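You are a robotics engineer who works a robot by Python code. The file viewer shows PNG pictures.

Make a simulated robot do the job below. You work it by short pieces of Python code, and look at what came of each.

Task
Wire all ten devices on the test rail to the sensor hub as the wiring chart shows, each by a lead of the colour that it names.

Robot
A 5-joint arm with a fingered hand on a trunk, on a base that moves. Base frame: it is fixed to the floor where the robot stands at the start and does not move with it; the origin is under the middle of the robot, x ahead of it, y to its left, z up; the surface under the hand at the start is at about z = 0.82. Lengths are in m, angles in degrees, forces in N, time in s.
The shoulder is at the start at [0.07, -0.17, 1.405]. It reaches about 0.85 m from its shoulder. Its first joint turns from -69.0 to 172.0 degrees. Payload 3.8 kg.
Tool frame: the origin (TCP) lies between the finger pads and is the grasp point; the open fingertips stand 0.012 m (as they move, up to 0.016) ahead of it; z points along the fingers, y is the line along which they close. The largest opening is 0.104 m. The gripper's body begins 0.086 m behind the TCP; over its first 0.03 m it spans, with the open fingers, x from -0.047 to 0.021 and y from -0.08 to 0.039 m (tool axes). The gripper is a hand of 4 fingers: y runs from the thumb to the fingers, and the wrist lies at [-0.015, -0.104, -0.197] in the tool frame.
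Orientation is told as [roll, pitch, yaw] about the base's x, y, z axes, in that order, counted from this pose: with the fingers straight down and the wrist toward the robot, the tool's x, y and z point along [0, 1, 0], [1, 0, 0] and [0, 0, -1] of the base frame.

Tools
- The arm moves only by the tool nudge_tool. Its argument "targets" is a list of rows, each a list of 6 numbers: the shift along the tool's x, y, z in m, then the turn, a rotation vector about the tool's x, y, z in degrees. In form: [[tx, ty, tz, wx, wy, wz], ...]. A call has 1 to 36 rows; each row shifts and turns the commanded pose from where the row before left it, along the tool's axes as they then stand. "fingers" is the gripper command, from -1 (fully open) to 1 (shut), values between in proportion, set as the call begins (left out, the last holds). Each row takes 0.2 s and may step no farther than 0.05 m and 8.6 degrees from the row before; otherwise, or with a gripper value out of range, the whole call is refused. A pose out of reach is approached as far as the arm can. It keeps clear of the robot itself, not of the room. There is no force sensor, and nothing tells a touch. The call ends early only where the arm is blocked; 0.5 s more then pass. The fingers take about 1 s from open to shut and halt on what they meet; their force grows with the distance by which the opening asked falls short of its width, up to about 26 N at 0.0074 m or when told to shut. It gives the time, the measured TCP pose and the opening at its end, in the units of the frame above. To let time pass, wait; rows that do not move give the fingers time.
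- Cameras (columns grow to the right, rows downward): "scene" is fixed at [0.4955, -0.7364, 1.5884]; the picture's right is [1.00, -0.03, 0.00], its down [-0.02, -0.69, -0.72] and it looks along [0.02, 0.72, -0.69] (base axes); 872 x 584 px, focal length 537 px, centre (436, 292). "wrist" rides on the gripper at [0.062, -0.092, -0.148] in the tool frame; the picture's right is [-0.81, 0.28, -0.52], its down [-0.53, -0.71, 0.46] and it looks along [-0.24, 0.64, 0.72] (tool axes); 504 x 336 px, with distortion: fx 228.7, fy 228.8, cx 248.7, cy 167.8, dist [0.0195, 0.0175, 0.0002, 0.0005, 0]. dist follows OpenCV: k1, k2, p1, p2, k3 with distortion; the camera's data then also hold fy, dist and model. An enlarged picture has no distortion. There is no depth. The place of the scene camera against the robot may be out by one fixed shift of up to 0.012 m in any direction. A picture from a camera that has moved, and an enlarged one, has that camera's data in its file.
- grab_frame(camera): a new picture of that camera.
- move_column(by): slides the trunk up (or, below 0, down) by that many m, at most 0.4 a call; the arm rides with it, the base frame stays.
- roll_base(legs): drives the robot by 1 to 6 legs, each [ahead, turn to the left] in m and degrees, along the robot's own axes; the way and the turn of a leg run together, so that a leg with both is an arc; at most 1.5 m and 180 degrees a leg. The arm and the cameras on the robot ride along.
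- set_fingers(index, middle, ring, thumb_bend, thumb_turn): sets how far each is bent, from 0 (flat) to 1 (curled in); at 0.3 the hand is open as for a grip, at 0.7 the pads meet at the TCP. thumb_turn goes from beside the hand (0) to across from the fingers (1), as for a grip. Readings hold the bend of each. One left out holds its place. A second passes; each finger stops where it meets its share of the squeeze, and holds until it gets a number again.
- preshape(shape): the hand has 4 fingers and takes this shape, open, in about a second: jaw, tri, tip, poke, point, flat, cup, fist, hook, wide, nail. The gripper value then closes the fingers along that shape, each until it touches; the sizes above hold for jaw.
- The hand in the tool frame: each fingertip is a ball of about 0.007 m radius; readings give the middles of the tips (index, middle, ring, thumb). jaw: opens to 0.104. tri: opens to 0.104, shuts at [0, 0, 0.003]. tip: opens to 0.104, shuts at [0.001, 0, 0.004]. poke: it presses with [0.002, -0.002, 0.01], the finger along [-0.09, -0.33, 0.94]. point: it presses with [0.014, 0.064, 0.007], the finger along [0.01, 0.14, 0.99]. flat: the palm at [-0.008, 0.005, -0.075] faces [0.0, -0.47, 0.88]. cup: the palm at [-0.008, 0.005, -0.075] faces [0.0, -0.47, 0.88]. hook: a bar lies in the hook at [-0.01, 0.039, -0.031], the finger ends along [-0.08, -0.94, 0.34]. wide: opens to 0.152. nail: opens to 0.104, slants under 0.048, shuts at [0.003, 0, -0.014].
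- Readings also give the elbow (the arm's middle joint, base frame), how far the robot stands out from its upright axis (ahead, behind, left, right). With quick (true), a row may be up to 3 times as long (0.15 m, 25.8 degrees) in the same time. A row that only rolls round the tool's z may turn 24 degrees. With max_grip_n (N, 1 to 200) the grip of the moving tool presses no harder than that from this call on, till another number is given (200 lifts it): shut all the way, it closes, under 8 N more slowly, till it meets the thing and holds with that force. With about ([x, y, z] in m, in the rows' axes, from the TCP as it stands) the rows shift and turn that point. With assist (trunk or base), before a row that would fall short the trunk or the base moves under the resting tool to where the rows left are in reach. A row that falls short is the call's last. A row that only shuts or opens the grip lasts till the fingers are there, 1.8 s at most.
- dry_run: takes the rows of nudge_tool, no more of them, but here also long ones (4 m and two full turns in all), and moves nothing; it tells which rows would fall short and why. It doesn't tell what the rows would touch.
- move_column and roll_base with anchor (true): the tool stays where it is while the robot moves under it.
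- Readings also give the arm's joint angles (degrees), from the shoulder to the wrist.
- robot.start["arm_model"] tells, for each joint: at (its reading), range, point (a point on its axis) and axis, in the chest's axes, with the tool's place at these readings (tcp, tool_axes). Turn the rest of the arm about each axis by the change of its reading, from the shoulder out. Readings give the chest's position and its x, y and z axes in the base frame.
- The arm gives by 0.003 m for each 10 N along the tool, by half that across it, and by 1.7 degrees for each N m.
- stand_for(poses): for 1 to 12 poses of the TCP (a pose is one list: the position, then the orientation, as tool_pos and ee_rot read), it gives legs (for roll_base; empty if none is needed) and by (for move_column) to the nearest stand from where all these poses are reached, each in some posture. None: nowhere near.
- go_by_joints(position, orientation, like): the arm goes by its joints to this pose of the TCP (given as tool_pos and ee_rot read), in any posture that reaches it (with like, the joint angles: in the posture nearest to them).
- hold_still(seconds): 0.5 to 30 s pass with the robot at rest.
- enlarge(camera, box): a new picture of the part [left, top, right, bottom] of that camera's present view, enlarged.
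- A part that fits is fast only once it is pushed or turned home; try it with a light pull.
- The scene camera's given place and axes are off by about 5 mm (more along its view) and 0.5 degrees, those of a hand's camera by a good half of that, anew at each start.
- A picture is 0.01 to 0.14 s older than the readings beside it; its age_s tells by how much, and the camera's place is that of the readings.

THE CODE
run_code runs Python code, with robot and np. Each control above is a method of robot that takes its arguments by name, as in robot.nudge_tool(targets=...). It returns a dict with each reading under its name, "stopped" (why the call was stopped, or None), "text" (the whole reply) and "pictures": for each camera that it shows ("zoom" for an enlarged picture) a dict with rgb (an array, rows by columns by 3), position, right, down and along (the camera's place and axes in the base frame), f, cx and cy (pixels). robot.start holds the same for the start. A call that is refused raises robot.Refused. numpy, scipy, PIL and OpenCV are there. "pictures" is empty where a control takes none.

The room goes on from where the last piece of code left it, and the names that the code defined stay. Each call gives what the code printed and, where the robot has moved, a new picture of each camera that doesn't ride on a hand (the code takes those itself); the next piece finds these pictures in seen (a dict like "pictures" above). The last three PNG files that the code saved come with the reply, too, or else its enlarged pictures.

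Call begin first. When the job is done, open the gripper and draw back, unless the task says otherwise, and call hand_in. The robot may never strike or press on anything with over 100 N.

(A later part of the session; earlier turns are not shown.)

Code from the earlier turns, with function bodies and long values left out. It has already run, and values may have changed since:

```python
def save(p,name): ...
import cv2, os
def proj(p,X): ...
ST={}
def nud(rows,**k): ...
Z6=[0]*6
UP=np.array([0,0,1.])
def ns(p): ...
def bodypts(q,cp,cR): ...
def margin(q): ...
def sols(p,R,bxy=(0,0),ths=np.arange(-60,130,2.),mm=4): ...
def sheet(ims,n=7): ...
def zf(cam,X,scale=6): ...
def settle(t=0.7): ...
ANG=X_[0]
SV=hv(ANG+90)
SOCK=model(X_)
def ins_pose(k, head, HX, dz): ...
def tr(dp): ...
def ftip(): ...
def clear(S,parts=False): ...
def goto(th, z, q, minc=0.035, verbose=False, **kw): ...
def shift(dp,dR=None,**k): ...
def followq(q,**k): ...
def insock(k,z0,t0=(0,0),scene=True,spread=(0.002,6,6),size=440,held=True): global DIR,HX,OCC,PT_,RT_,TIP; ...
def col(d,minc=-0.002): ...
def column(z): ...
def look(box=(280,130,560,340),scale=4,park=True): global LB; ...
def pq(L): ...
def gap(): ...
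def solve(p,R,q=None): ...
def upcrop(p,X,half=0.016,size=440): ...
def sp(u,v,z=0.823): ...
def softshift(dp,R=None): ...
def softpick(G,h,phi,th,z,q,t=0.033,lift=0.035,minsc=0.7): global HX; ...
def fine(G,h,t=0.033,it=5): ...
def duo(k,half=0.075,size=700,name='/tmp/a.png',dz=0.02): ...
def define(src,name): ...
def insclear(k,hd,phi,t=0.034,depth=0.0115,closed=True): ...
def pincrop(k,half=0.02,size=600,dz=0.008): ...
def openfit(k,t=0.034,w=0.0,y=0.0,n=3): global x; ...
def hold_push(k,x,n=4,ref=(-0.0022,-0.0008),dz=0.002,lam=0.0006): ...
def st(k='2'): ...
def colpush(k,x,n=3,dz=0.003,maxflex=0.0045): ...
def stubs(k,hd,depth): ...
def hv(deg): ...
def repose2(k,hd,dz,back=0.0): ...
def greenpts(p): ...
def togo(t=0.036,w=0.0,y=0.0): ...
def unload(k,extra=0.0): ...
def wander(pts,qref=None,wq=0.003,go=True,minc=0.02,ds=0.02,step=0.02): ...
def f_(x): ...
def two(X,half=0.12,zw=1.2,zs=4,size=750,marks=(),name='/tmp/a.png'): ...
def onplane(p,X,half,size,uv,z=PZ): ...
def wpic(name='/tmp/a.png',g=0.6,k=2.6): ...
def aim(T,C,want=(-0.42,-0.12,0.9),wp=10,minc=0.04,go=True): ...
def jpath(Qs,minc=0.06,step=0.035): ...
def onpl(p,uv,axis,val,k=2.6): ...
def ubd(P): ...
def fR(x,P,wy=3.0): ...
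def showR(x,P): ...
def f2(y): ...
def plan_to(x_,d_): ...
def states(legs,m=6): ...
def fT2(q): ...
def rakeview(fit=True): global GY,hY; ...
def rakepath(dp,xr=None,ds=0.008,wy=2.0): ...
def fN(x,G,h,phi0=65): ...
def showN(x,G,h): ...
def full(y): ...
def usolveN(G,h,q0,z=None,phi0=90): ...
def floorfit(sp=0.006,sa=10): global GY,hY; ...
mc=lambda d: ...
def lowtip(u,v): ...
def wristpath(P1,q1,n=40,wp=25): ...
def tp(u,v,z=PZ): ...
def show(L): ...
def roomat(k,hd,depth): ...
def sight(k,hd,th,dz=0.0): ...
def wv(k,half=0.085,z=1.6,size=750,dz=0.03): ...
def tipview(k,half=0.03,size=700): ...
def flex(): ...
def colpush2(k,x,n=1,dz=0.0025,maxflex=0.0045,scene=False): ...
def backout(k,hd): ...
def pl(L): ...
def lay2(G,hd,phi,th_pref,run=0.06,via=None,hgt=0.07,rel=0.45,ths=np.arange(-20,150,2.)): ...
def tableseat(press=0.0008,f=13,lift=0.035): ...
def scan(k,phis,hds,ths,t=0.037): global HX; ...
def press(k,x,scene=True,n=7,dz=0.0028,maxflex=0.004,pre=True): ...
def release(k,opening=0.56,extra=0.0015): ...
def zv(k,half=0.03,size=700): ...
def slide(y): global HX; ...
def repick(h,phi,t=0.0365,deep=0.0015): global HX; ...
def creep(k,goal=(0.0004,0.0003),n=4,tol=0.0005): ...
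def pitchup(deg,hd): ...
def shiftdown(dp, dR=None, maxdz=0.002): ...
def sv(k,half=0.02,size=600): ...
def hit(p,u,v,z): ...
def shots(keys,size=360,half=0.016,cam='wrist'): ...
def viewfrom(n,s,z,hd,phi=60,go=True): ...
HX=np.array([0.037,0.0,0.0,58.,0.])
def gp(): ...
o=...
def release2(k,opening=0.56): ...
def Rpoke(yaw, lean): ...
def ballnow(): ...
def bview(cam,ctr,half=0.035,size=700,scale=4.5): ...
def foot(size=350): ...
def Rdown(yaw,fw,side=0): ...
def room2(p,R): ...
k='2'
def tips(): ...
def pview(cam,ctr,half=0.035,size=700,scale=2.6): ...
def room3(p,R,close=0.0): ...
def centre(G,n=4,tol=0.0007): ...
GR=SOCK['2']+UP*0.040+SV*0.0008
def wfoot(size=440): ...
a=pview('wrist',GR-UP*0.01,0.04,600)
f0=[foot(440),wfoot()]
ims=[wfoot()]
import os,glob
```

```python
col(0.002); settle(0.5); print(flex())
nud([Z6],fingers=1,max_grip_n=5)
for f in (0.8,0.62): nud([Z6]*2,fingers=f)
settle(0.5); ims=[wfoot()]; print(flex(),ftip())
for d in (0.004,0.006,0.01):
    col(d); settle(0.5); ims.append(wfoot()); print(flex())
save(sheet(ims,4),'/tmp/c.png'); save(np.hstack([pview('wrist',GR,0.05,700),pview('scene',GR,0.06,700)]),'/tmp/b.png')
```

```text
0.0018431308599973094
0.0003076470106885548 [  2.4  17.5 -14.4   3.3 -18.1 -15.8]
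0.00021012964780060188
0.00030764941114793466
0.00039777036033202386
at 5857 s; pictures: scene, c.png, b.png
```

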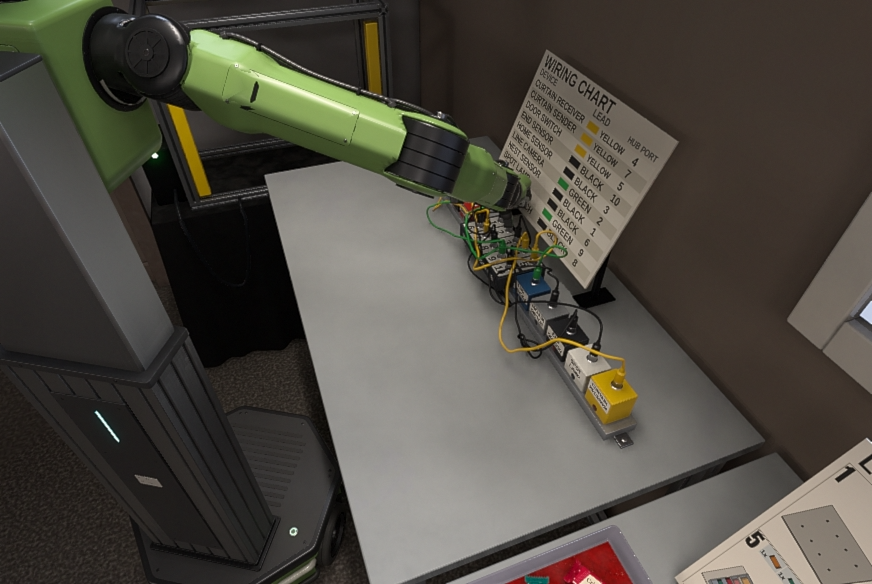

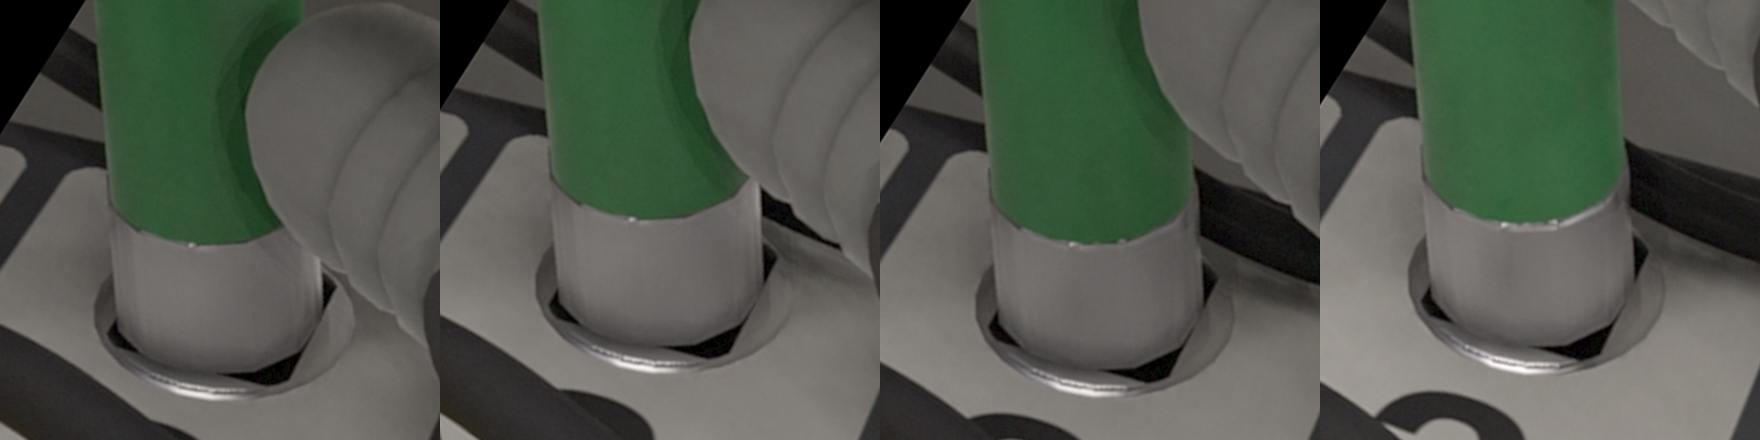

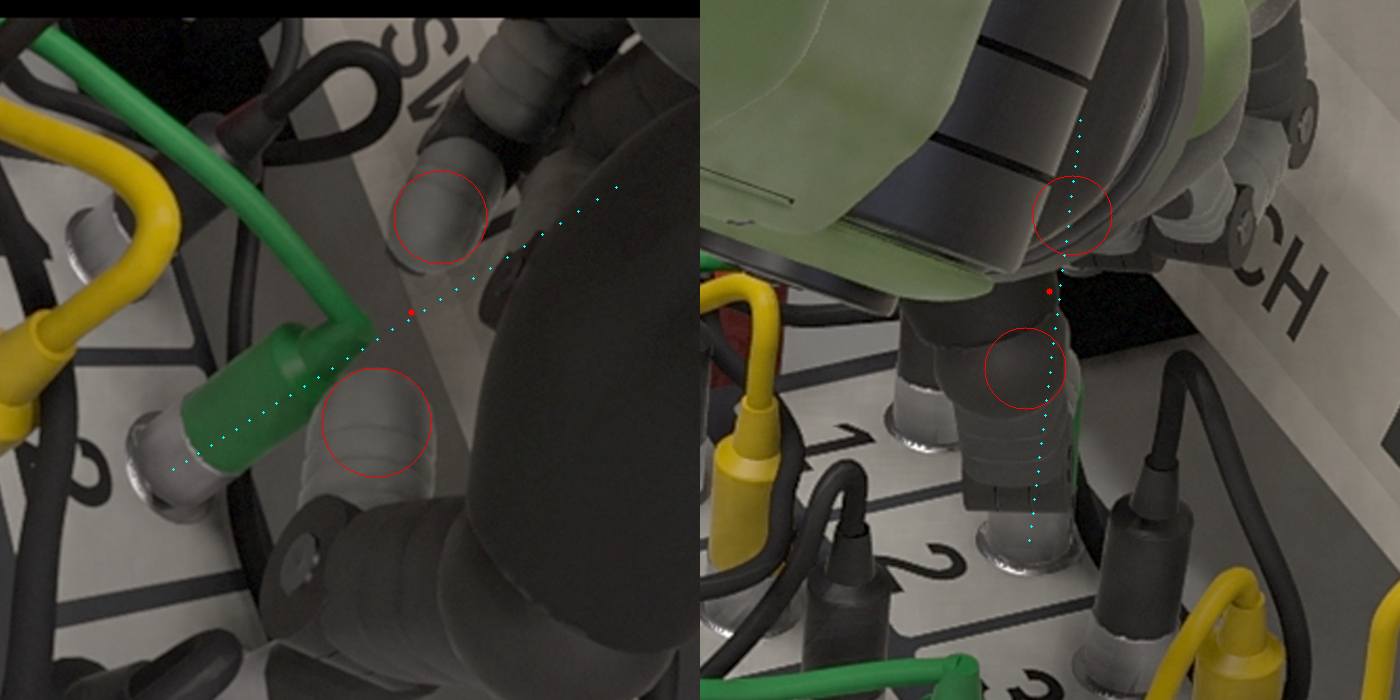

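```python
col(0.04); col(min(0.09,1.483-ST['cp'][2])); settle(0.5)
def rect(j,size=560,half=0.014,g=0.6):
    X=SOCK[j]+UP*0.006; p=zf('wrist',X,6); v=X-p['position']; dist=np.linalg.norm(v); v/=dist; ex=np.cross(v,UP); ex/=np.linalg.norm(ex); ey=np.cross(v,ex); el=np.arcsin(-v[2])
    a=(np.arange(size)-size/2)*2*half/size; P=X+a[None,:,None]*ex+a[:,None,None]*ey*np.cos(el); Q=proj(p,P).astype(np.float32)
    im=cv2.remap(np.clip(255*(p['rgb']/255.)**g,0,255).astype(np.uint8),Q[...,0],Q[...,1],cv2.INTER_CUBIC)
    cv2.putText(im,'%s el%.0f d%.2f'%(j,np.degrees(el),dist),(4,18),0,0.6,(0,255,255),2); return im
viewfrom(0.515,-0.085,0.945,-15)
nud([Z6]*5,fingers=-0.6); settle(0.5)
ims=[rect(j) for j in ('1','2','3')]
col(-0.06); settle(0.6); ims+=[rect(j) for j in ('1','2','3')]
save(sheet(ims,3),'/tmp/b.png'); print(np.round(ns(ST['p']),3),flex())
```

```text
view th 46.0 z 1.355 [-20.  18. 120. -34. -53.]
[ 0.514 -0.089  0.948]
[ 0.514 -0.089  0.888] 9.205734506771751e-05
at 5873 s; pictures: scene, b.png
```

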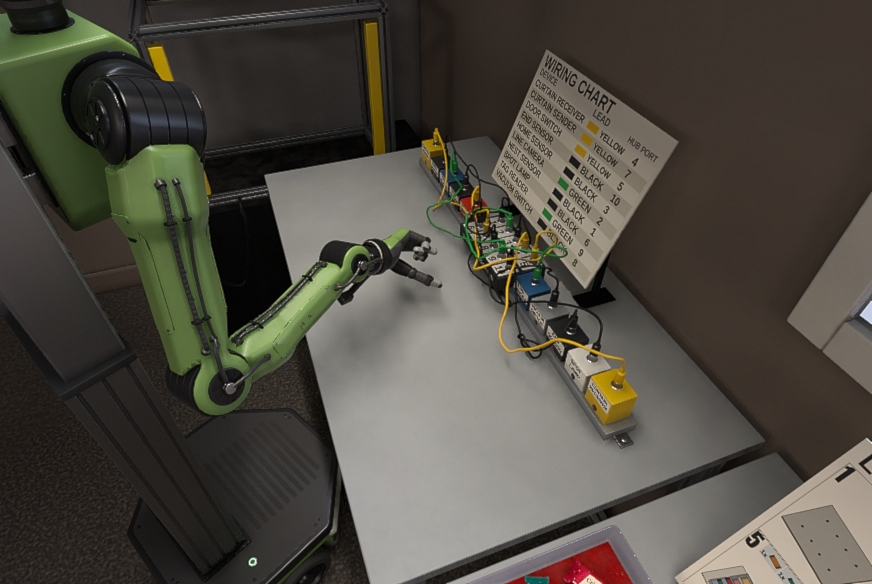

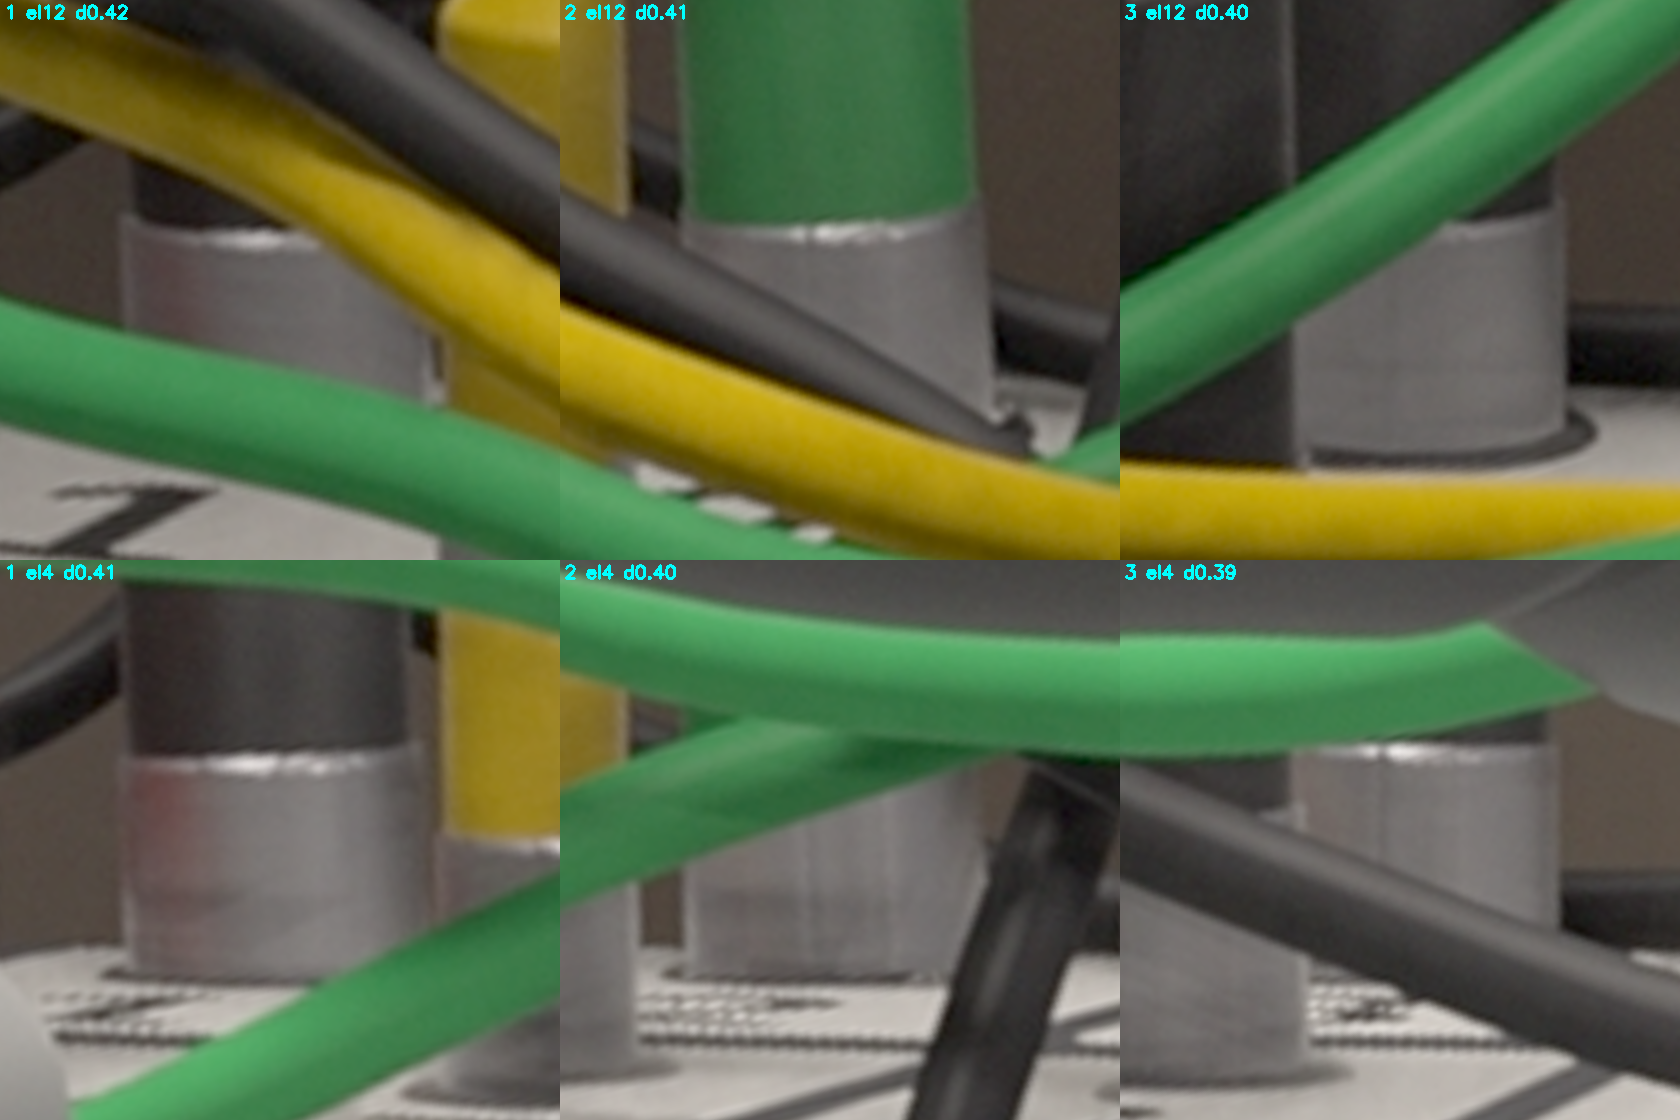

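```python
col(0.012); nud([Z6]*5,fingers=-1); settle(0.6)
K5=('6','7','8','9','10')
ims=[rect(j,size=350) for j in K5]
col(0.022); nud([Z6]*5,fingers=0.62); settle(0.6); ims+=[rect(j,size=350) for j in K5]
col(0.045); settle(0.6); ims+=[rect(j,size=350) for j in K5]
save(sheet(ims,5),'/tmp/b.png'); print(np.round(ns(ST['p']),3),flex())
```

```text
[ 0.515 -0.089  0.966] 0.00020935925390887564
at 5887 s; pictures: scene, b.png
```

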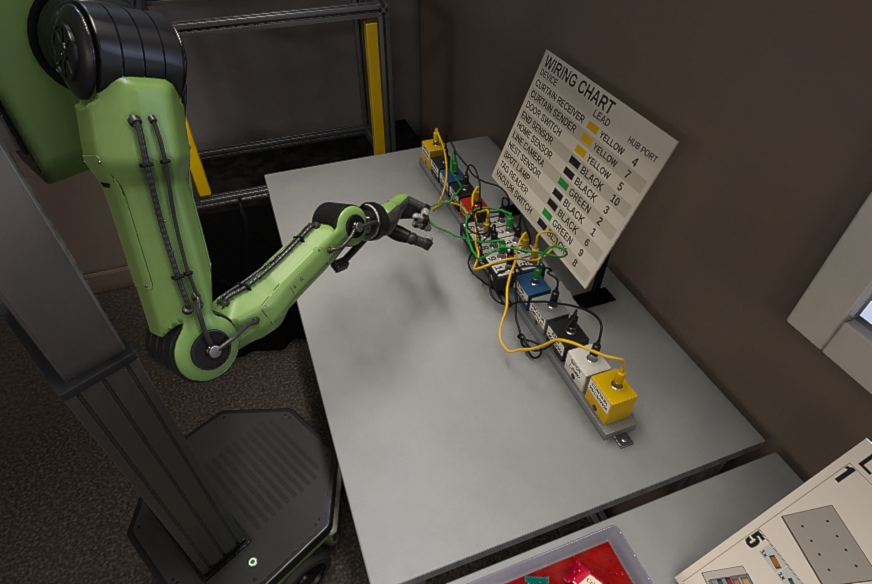

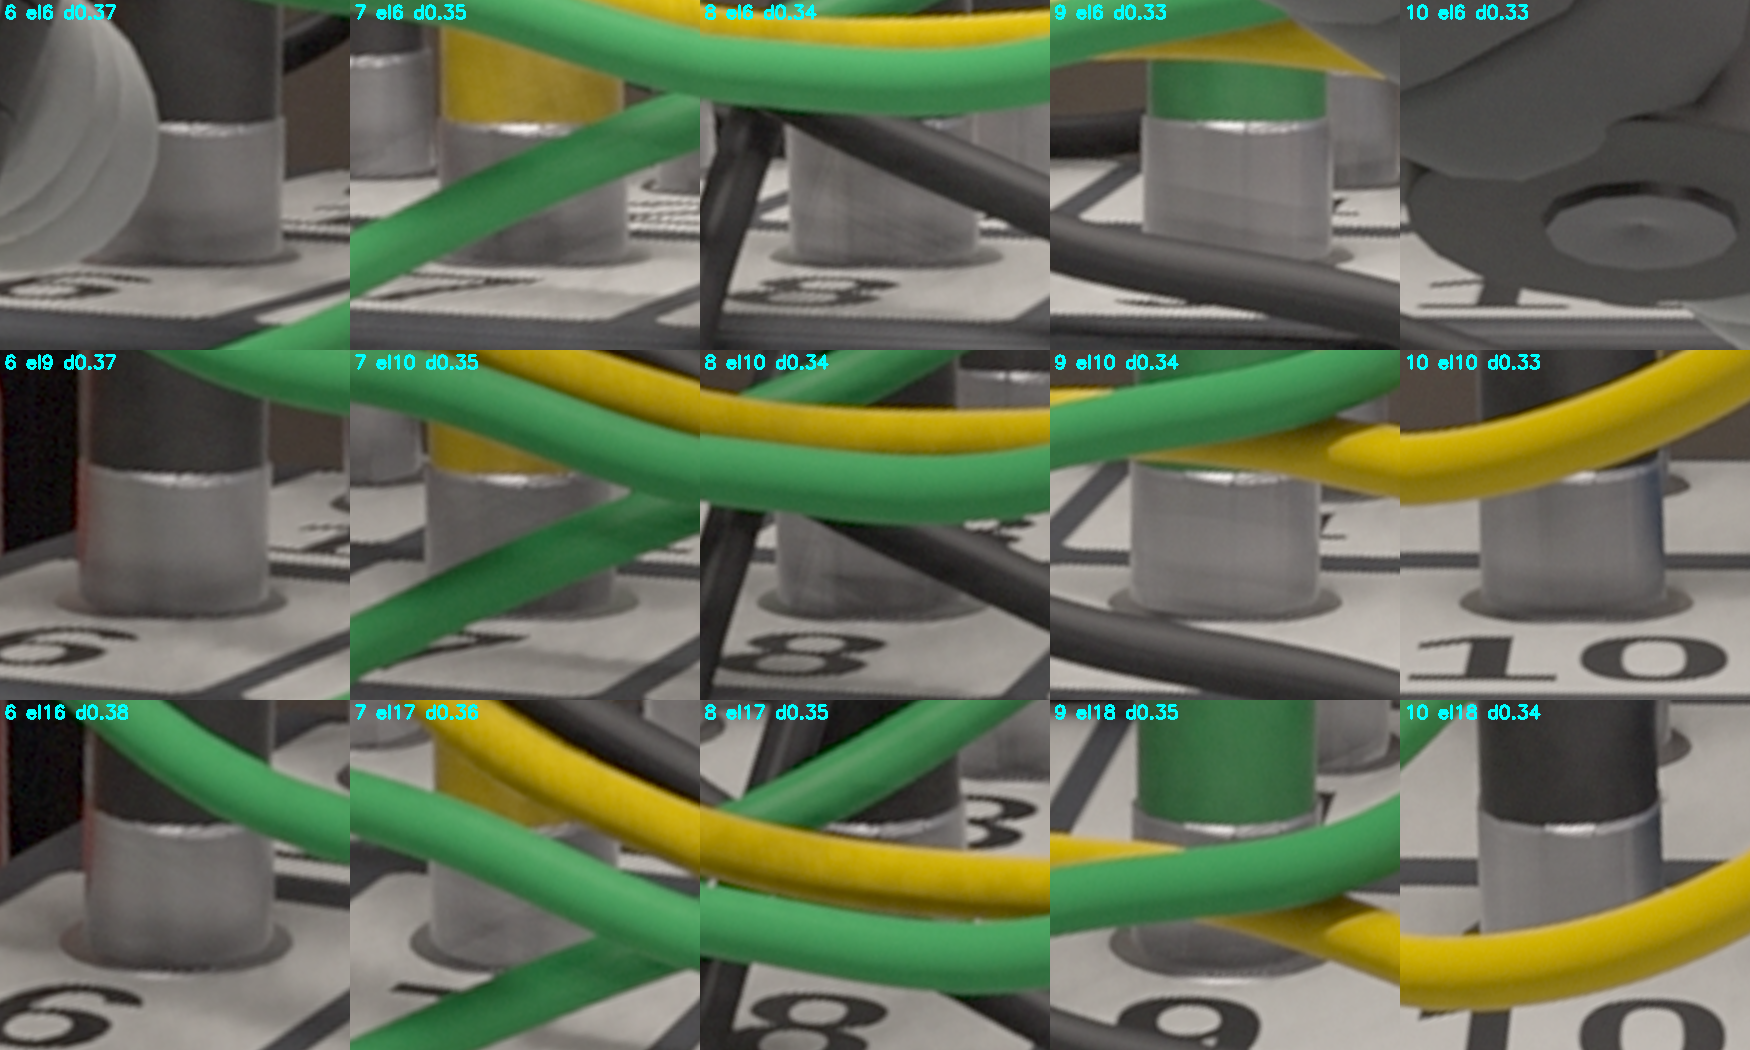

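```python
viewfrom(0.48,-0.25,0.945,-15)
ims=[rect(j,size=440) for j in ('4','5','LC','VS')]
viewfrom(0.48,-0.43,0.945,-15)
ims+=[rect(j,size=440) for j in ('VS','ES','SL','CR')]
save(sheet(ims,4),'/tmp/b.png')
```

```text
view th 34.0 z 1.318 [-32.  50. 124. -21. -26.]
[ 0.48  -0.252  0.945]
view th 22.0 z 1.294 [-32.  73. 106.   6.  -9.]
[ 0.479 -0.43   0.946]
at 5902 s; pictures: scene, b.png
```

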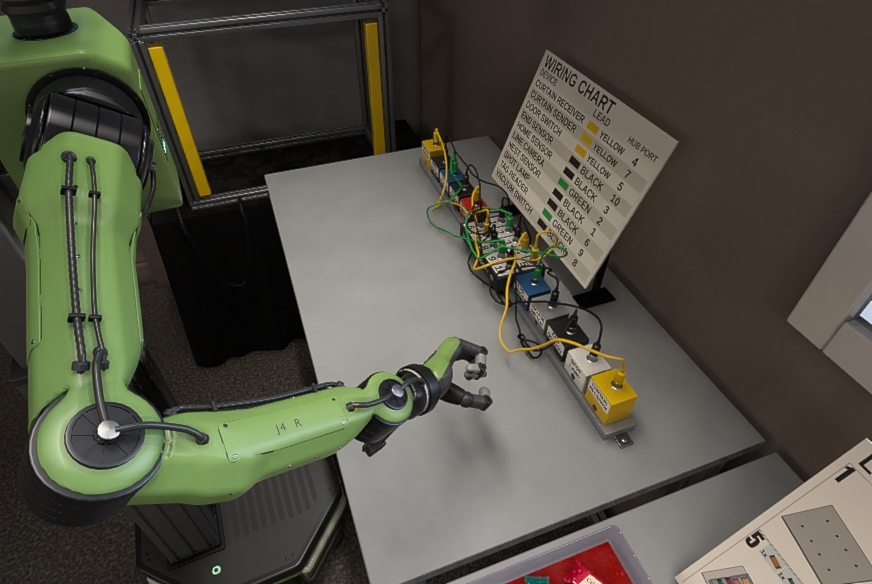

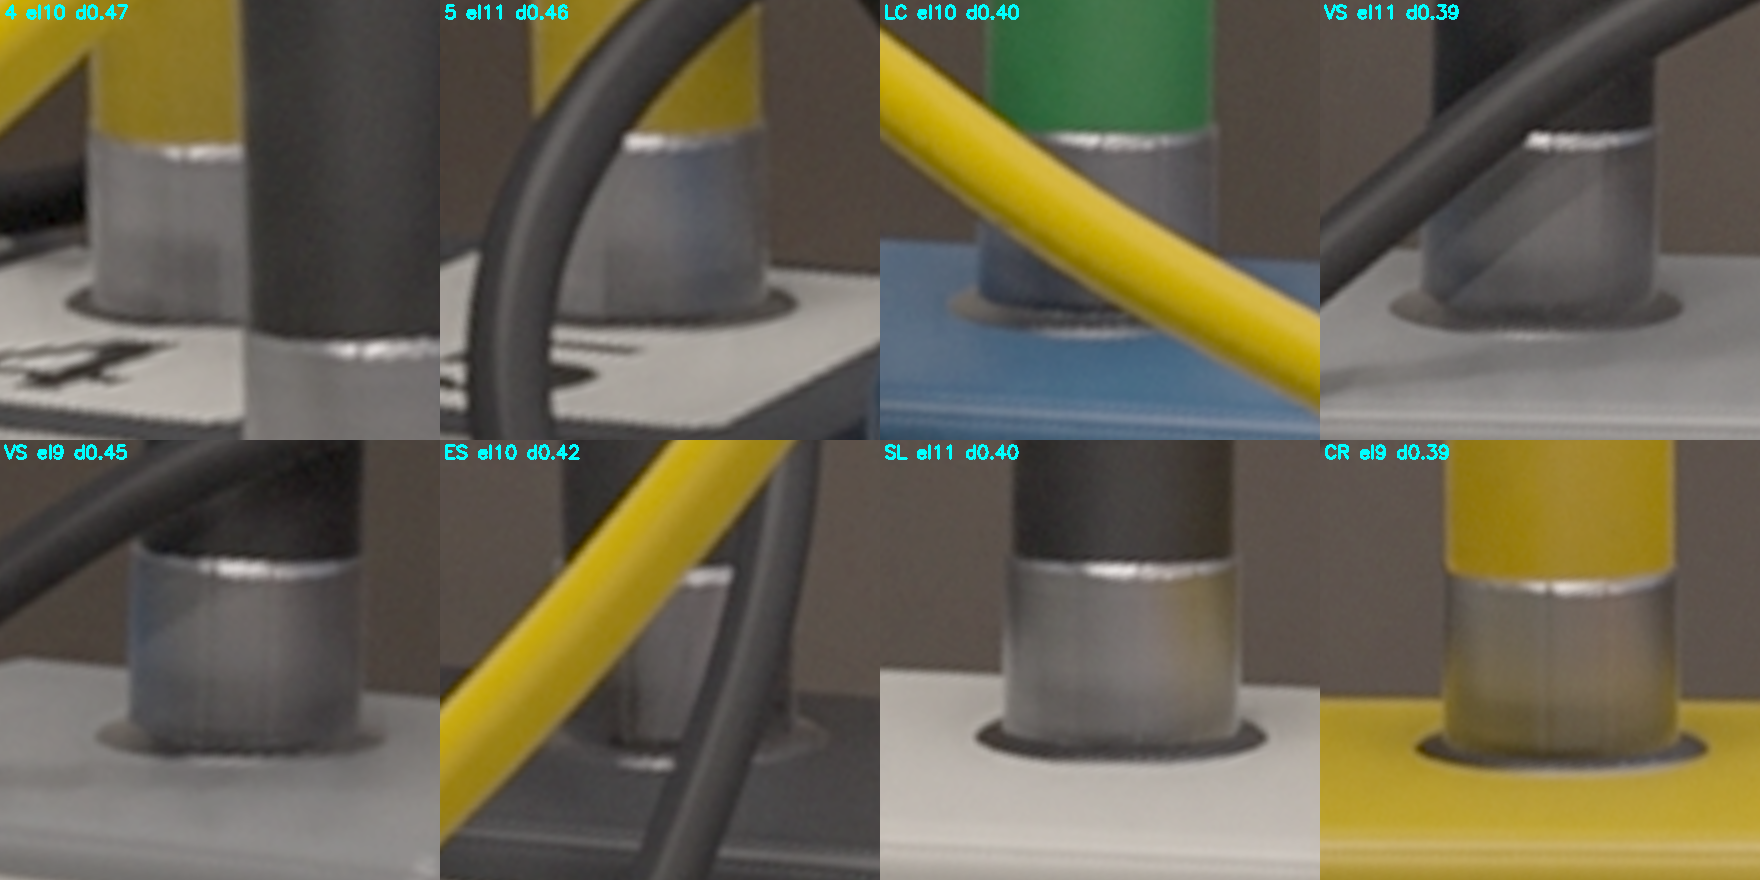

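```python
viewfrom(0.52,0.185,0.95,-15)
K5=('CS','HS','TR','NS','DS')
ims=[rect(j,size=350) for j in K5]
col(0.03); settle(0.6); ims+=[rect(j,size=350) for j in K5]
save(sheet(ims,5),'/tmp/b.png')
```

```text
view th 98.0 z 1.232 [-53. 105. 137. -97.  70.]
[0.528 0.176 0.95 ]
at 5916 s; pictures: scene, b.png
```

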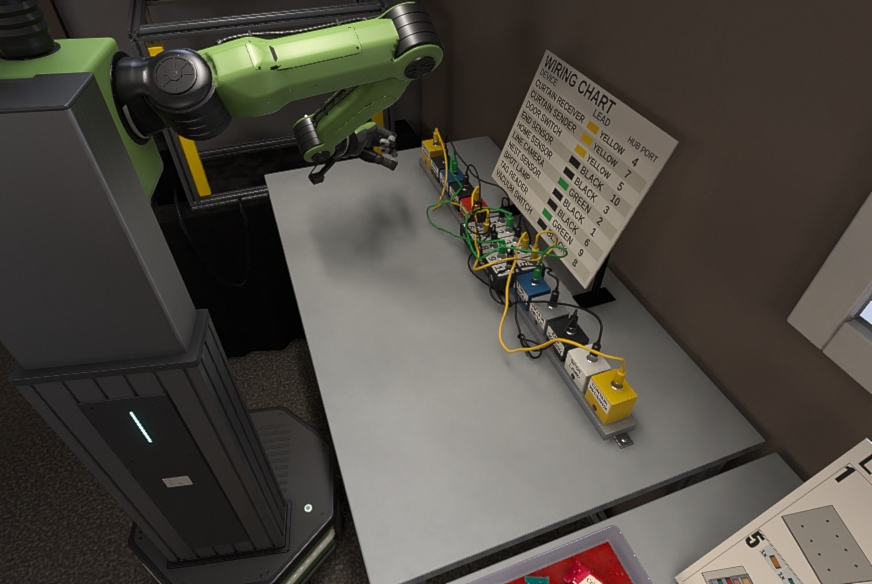

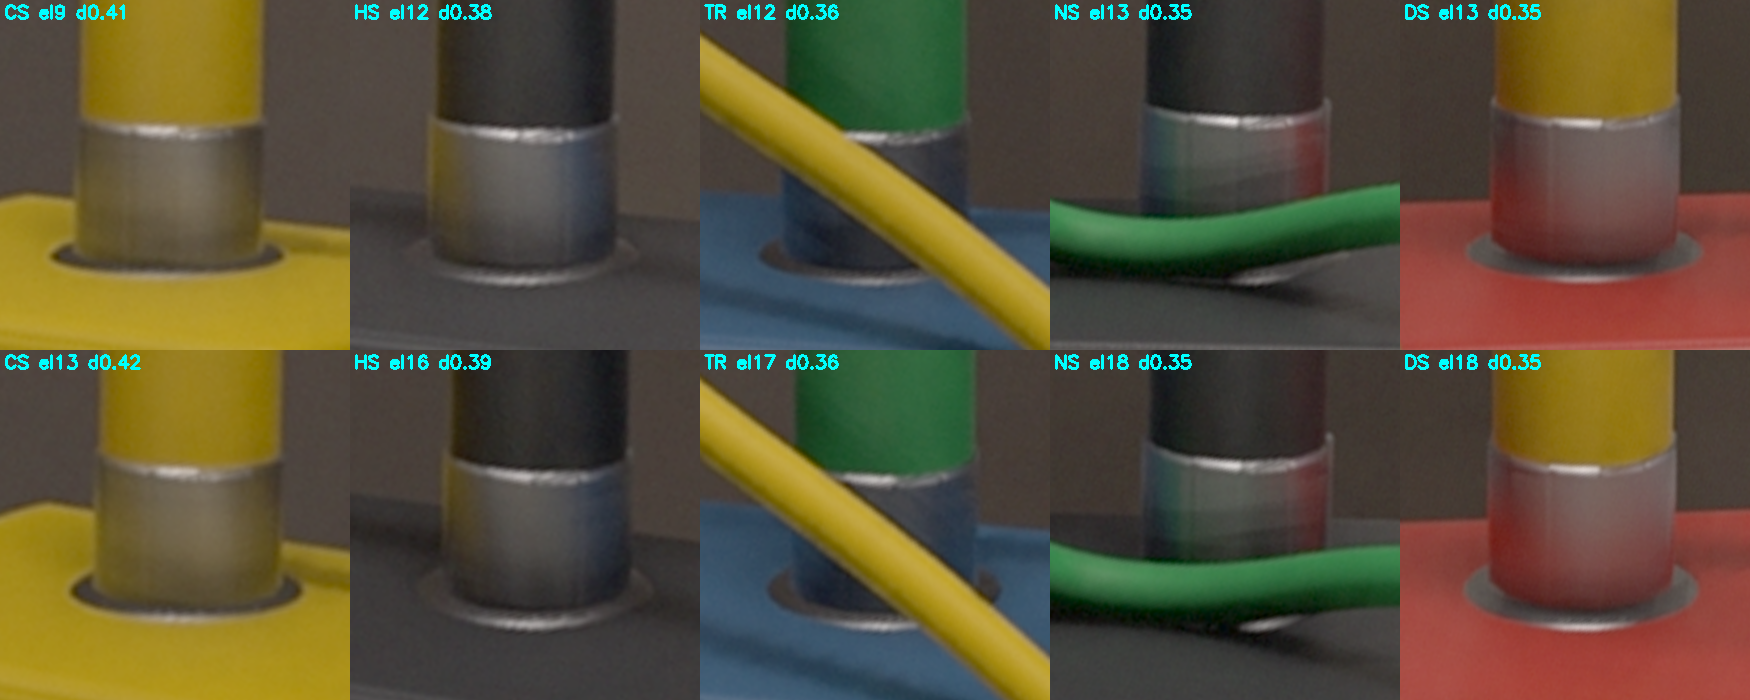

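```python
def front(k,hd,ths,phi=58.,back=0.028,up=0.014):
    global HX
    nud([Z6]*4,fingers=0.55); HX=np.array([0.037,0.0,0.0,phi,0.])
    p,R=ins_pose(k,hd,HX,-0.0105); p=p-hv(ANG+hd)*back+UP*up
    L=[(th_,z_,q_,g_) for th_,z_,q_,g_ in sols(p,R,ST['cp'][:2],ths=ths,mm=10) if 1.25<z_<1.37 and 1.2<g_<4.5]; pq(L)
    th_,z_,q_,g_=min(L,key=lambda o:abs(o[1]-1.31))
    if ST['p'][2]<1.07: col(min(1.48-ST['cp'][2],1.09-ST['p'][2]))
    goto(th_,min(z_+0.16,1.48),q_,minc=0.05); q_,z_=solve(p,R,q_)
    if np.abs(q_-ST['q']).max()>0.6: followq(q_,minc=0.01)
    column(z_+0.07); settle(0.5)
    while ST['cp'][2]>z_+0.002:
        col(-min(0.012,ST['cp'][2]-z_)); settle(0.5)
        if flex()>0.0008: print('LOAD',flex(),ST['cp'][2]-z_); break
    print(np.round(ns(ST['p']),3),flex())
k='NS'; front(k,-24,np.arange(90,124,2.))
x,o=insock(k,0.0105,(0,0),scene=False,spread=(0.001,3,3),size=560)
save(np.hstack([rect(k),o[0]]),'/tmp/c.png'); print(np.round(ns(togo(0.037))*1000,1))
look((400,120,540,260),6,park=False); wpic('/tmp/b.png')
```

```text
th 98 z 1.271 [-56.  98. 106. -70.  73.] m 10 g 1.6
[0.669 0.164 0.92 ] 0.00025218636903909534
Traceback (most recent call last):
  File "code761", line 16, in <module>
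    x,o=insock(k,0.0105,(0,0),scene=False,spread=(0.001,3,3),size=560)
        ~~~~~~^^^^^^^^^^^^^^^^^^^^^^^^^^^^^^^^^^^^^^^^^^^^^^^^^^^^^^^^
TypeError: rect() got an unexpected keyword argument 'ppm'
at 5934 s; pictures: scene, 12442_zoom.png, 12443_zoom.png, 12444_zoom.png
```

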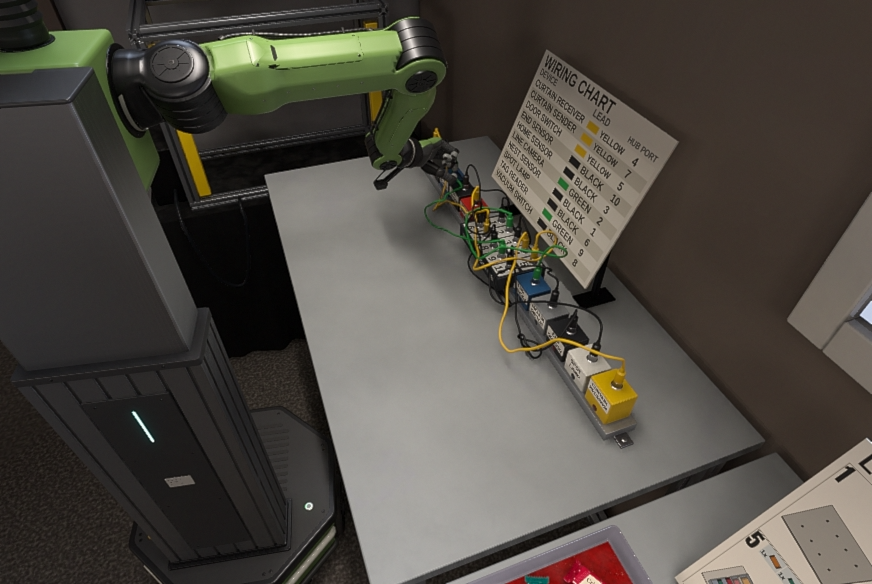

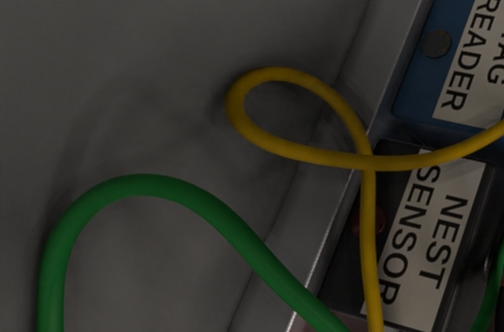

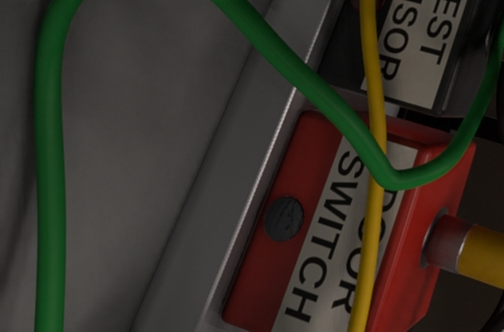

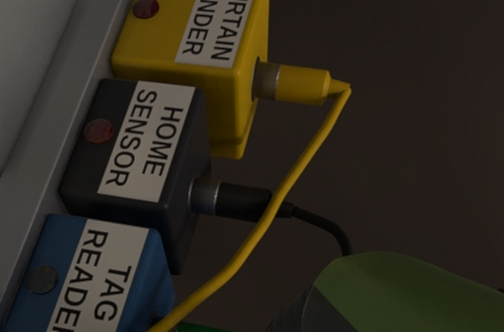

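```python
import linecache,ast
rview=rect
found=[]
for name in list(linecache.cache):
    if name.startswith('code'):
        src=''.join(linecache.getlines(name))
        if 'def rect(' in src and 'ppm' in src:
            for nd in ast.parse(src).body:
                if isinstance(nd,ast.FunctionDef) and nd.name=='rect' and 'ppm' in ast.get_source_segment(src,nd): found.append((int(name[4:]),ast.get_source_segment(src,nd)))
found.sort(); print([f[0] for f in found]); print(found[-1][1]); exec(found[-1][1],globals())
# check that no other helper name was reused in this session
new=['sv','shots','viewfrom','hit','gp','release2','foot','wfoot','tips','centre','front','bview','pview','ballnow','Rpoke','Rdown','room2','room3']
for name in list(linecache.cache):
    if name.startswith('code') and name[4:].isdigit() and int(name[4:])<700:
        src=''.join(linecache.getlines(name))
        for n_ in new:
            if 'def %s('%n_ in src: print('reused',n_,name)
look((400,120,540,260),6,park=False); wpic('/tmp/b.png')
```

```text
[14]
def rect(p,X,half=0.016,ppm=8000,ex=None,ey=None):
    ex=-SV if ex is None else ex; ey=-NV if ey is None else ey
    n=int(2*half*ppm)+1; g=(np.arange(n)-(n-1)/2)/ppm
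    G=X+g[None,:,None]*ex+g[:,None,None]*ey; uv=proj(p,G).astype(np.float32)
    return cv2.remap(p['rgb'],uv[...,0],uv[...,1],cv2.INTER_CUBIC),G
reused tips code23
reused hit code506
at 5934 s; pictures: a.png, b.png
```

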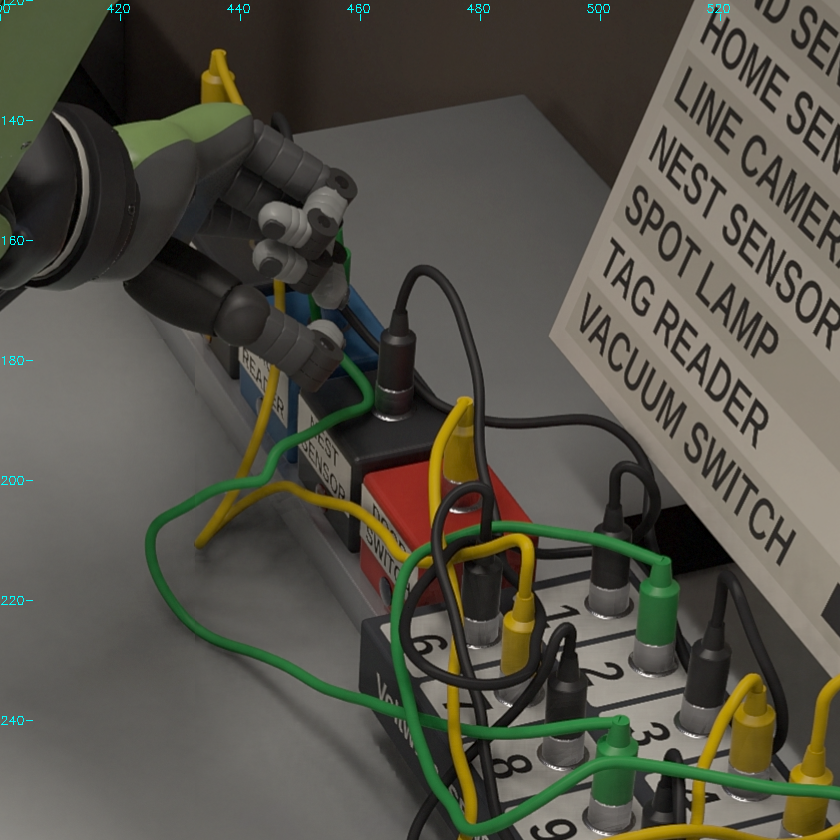

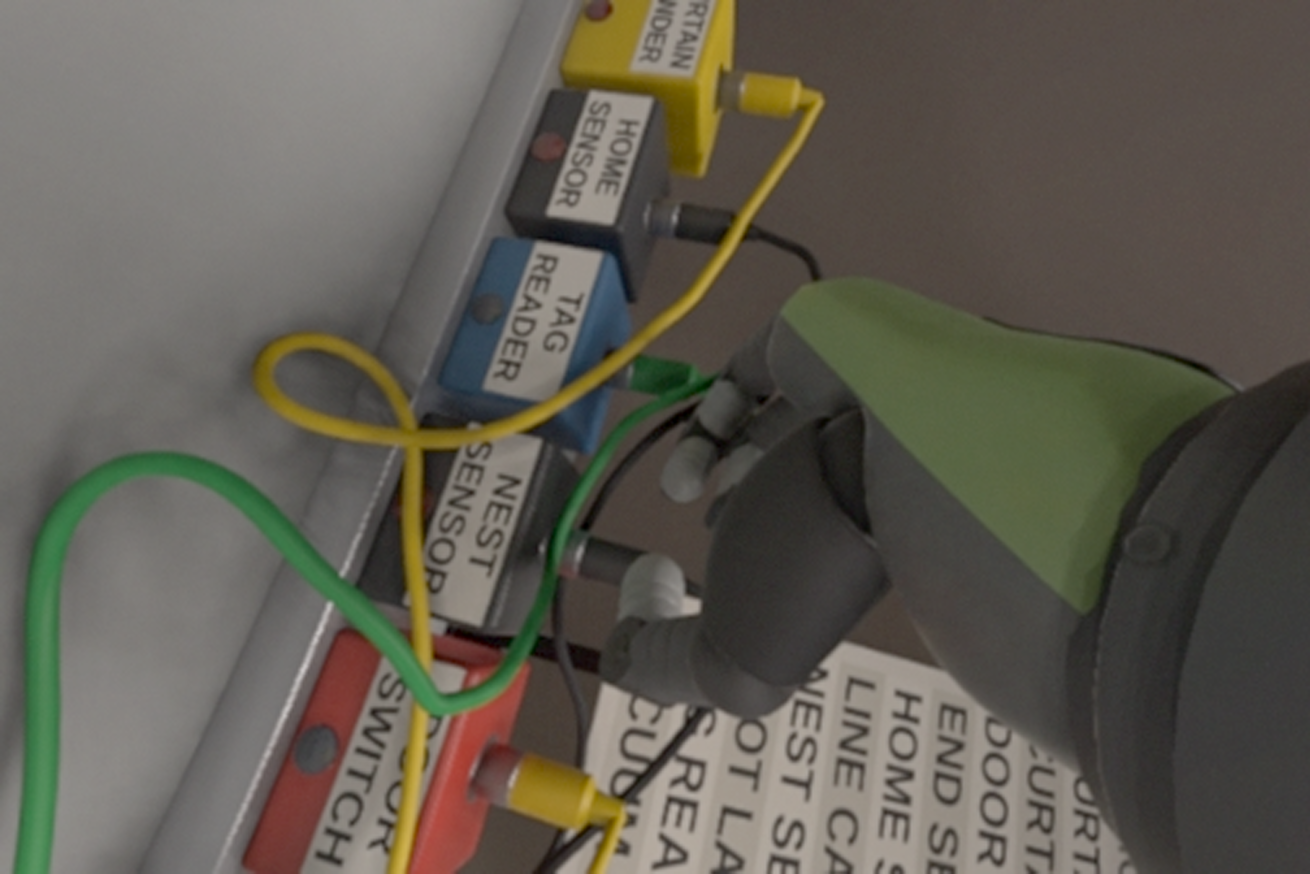

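```python
import types
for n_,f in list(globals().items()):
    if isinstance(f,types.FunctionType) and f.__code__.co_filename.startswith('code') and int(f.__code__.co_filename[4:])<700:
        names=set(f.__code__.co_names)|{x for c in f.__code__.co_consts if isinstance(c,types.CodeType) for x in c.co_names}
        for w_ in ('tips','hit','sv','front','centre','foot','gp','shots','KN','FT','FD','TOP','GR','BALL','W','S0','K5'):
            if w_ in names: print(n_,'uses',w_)
x,o=insock(k,0.0105,(0,0),scene=False,spread=(0.001,3,3),size=560)
save(sheet([rview('NS'),o[0],rview('DS'),rview('TR')],2),'/tmp/c.png'); print(np.round(ns(togo(0.037))*1000,1))
```

```text
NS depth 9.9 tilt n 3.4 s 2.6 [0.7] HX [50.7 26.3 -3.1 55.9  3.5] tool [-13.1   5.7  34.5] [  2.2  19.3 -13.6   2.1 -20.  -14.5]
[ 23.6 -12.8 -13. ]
at 5934 s; pictures: c.png
```

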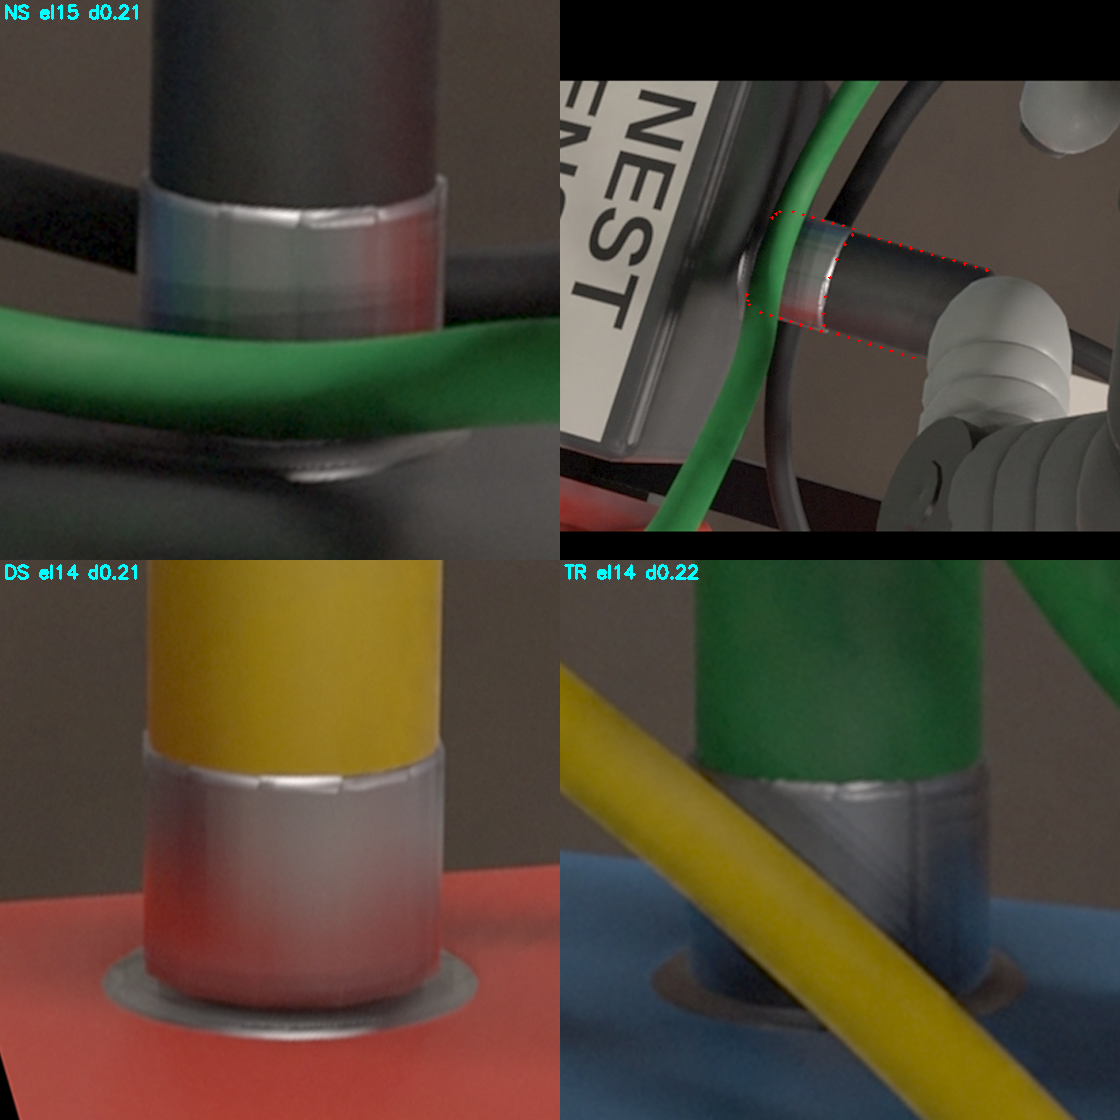

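```python
def around(k,x0=0.0099):
    for fr in (0.4,0.6,1.0):
        d=togo(0.037); shift(d*fr); settle(0.5)
        x,o=insock(k,x0,(0,0),scene=False,spread=(0.001,3,3),size=560); print('  left',np.round(ns(togo(0.037))*1000,1),'flex %.4f'%flex())
        if flex()>0.001: print('LOAD'); break
    save(np.hstack([o[0],wv(k,size=560)]),'/tmp/c.png'); return x
x=around(k); look((400,120,540,260),6,park=False)
```

```text
NS depth 10.0 tilt n 1.5 s 2.4 [0.65] HX [45.3 18.9 -2.2 57.6  2.6] tool [-5.   2.4 29.7] [  1.4  19.  -13.7   2.1 -20.  -14.5]
  left [16.6 -9.3 -8.3] flex 0.0005
Traceback (most recent call last):
  File "code764", line 7, in <module>
    x=around(k); look((400,120,540,260),6,park=False)
  File "code764", line 3, in around
    d=togo(0.037); shift(d*fr); settle(0.5)
                   ~~~~~^^^^^^
  File "code59", line 7, in shift
    rows,dz,q=small(np.array(dp,float),dR)
              ~~~~~^^^^^^^^^^^^^^^^^^^^^^^
  File "code59", line 3, in small
    q,z=solve(p0+dp,R1); dz=z-ST['cp'][2]; assert margin(q)>0.5,('limit',q)
                                                  ^^^^^^^^^^^^^
AssertionError: ('limit', array([-69.6095, 107.9656,  99.1642, -66.01  ,  89.3868]))
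at 5936 s; pictures: scene, 12464_zoom.png, 12465_zoom.png, 12466_zoom.png
```

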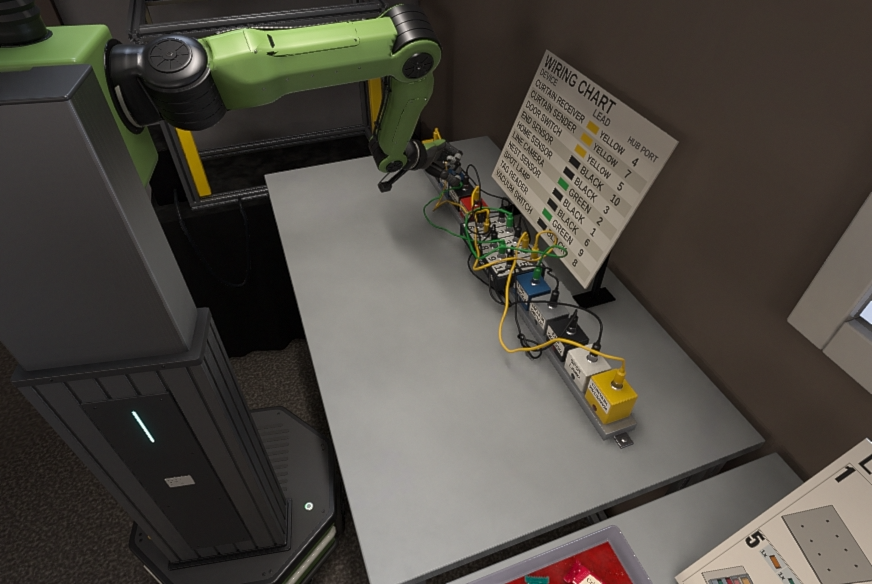

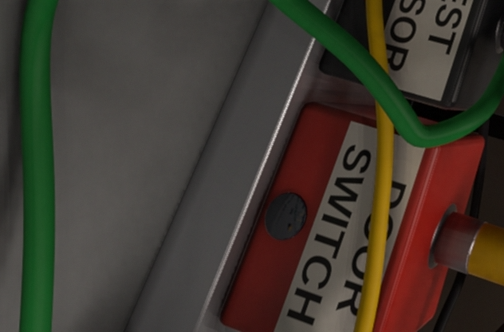

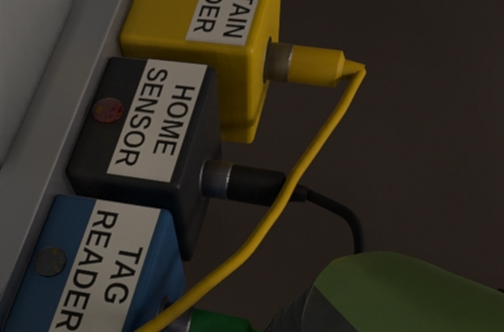

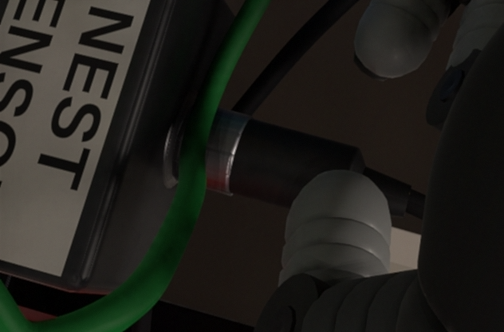

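```python
print(ST['q'],ST['cp'],ST['th'],headnow2())
for hd_ in (-24,-27,-30,-33):
    for phi_ in (54,58):
        hx=np.array([0.037,0,0,phi_,0.]); p,R=ins_pose(k,hd_,hx,-0.010)
        try:
            q_,z_=solve(p,R,ST['q'].copy()); print(hd_,phi_,np.round(q_),'z %.3f m %.0f'%(z_,margin(q_)),'c %.3f'%clear(bodypts(q_,np.r_[ST['cp'][:2],z_],ST['cR']))[2:].min())
        except Exception as e: print(hd_,phi_,e)
```

```text
[-62.5 103.3 102.9 -67.8  81.1] [-0.0015 -0.0612  1.2783] 97.99560177451369 -23.784101077413226
-24 54 [-78. 113.  93. -60. 101.] z 1.313 m -12 c 0.004
-24 58 [-71. 108.  97. -64.  90.] z 1.286 m -5 c 0.004
-27 54 [-43.  84.  99. -62.  58.] z 1.270 m 23 c 0.004
-27 58 [-47.  90. 101. -66.  62.] z 1.255 m 19 c 0.004
-30 54 [-34.  77.  99. -65.  48.] z 1.272 m 32 c 0.004
-30 58 [-37.  81. 101. -69.  50.] z 1.251 m 29 c 0.004
-33 54 [-29.  73.  98. -68.  43.] z 1.273 m 37 c 0.003
-33 58 [-31.  76. 100. -72.  44.] z 1.250 m 35 c 0.003
at 5936 s; pictures: none, as the robot has not moved
```

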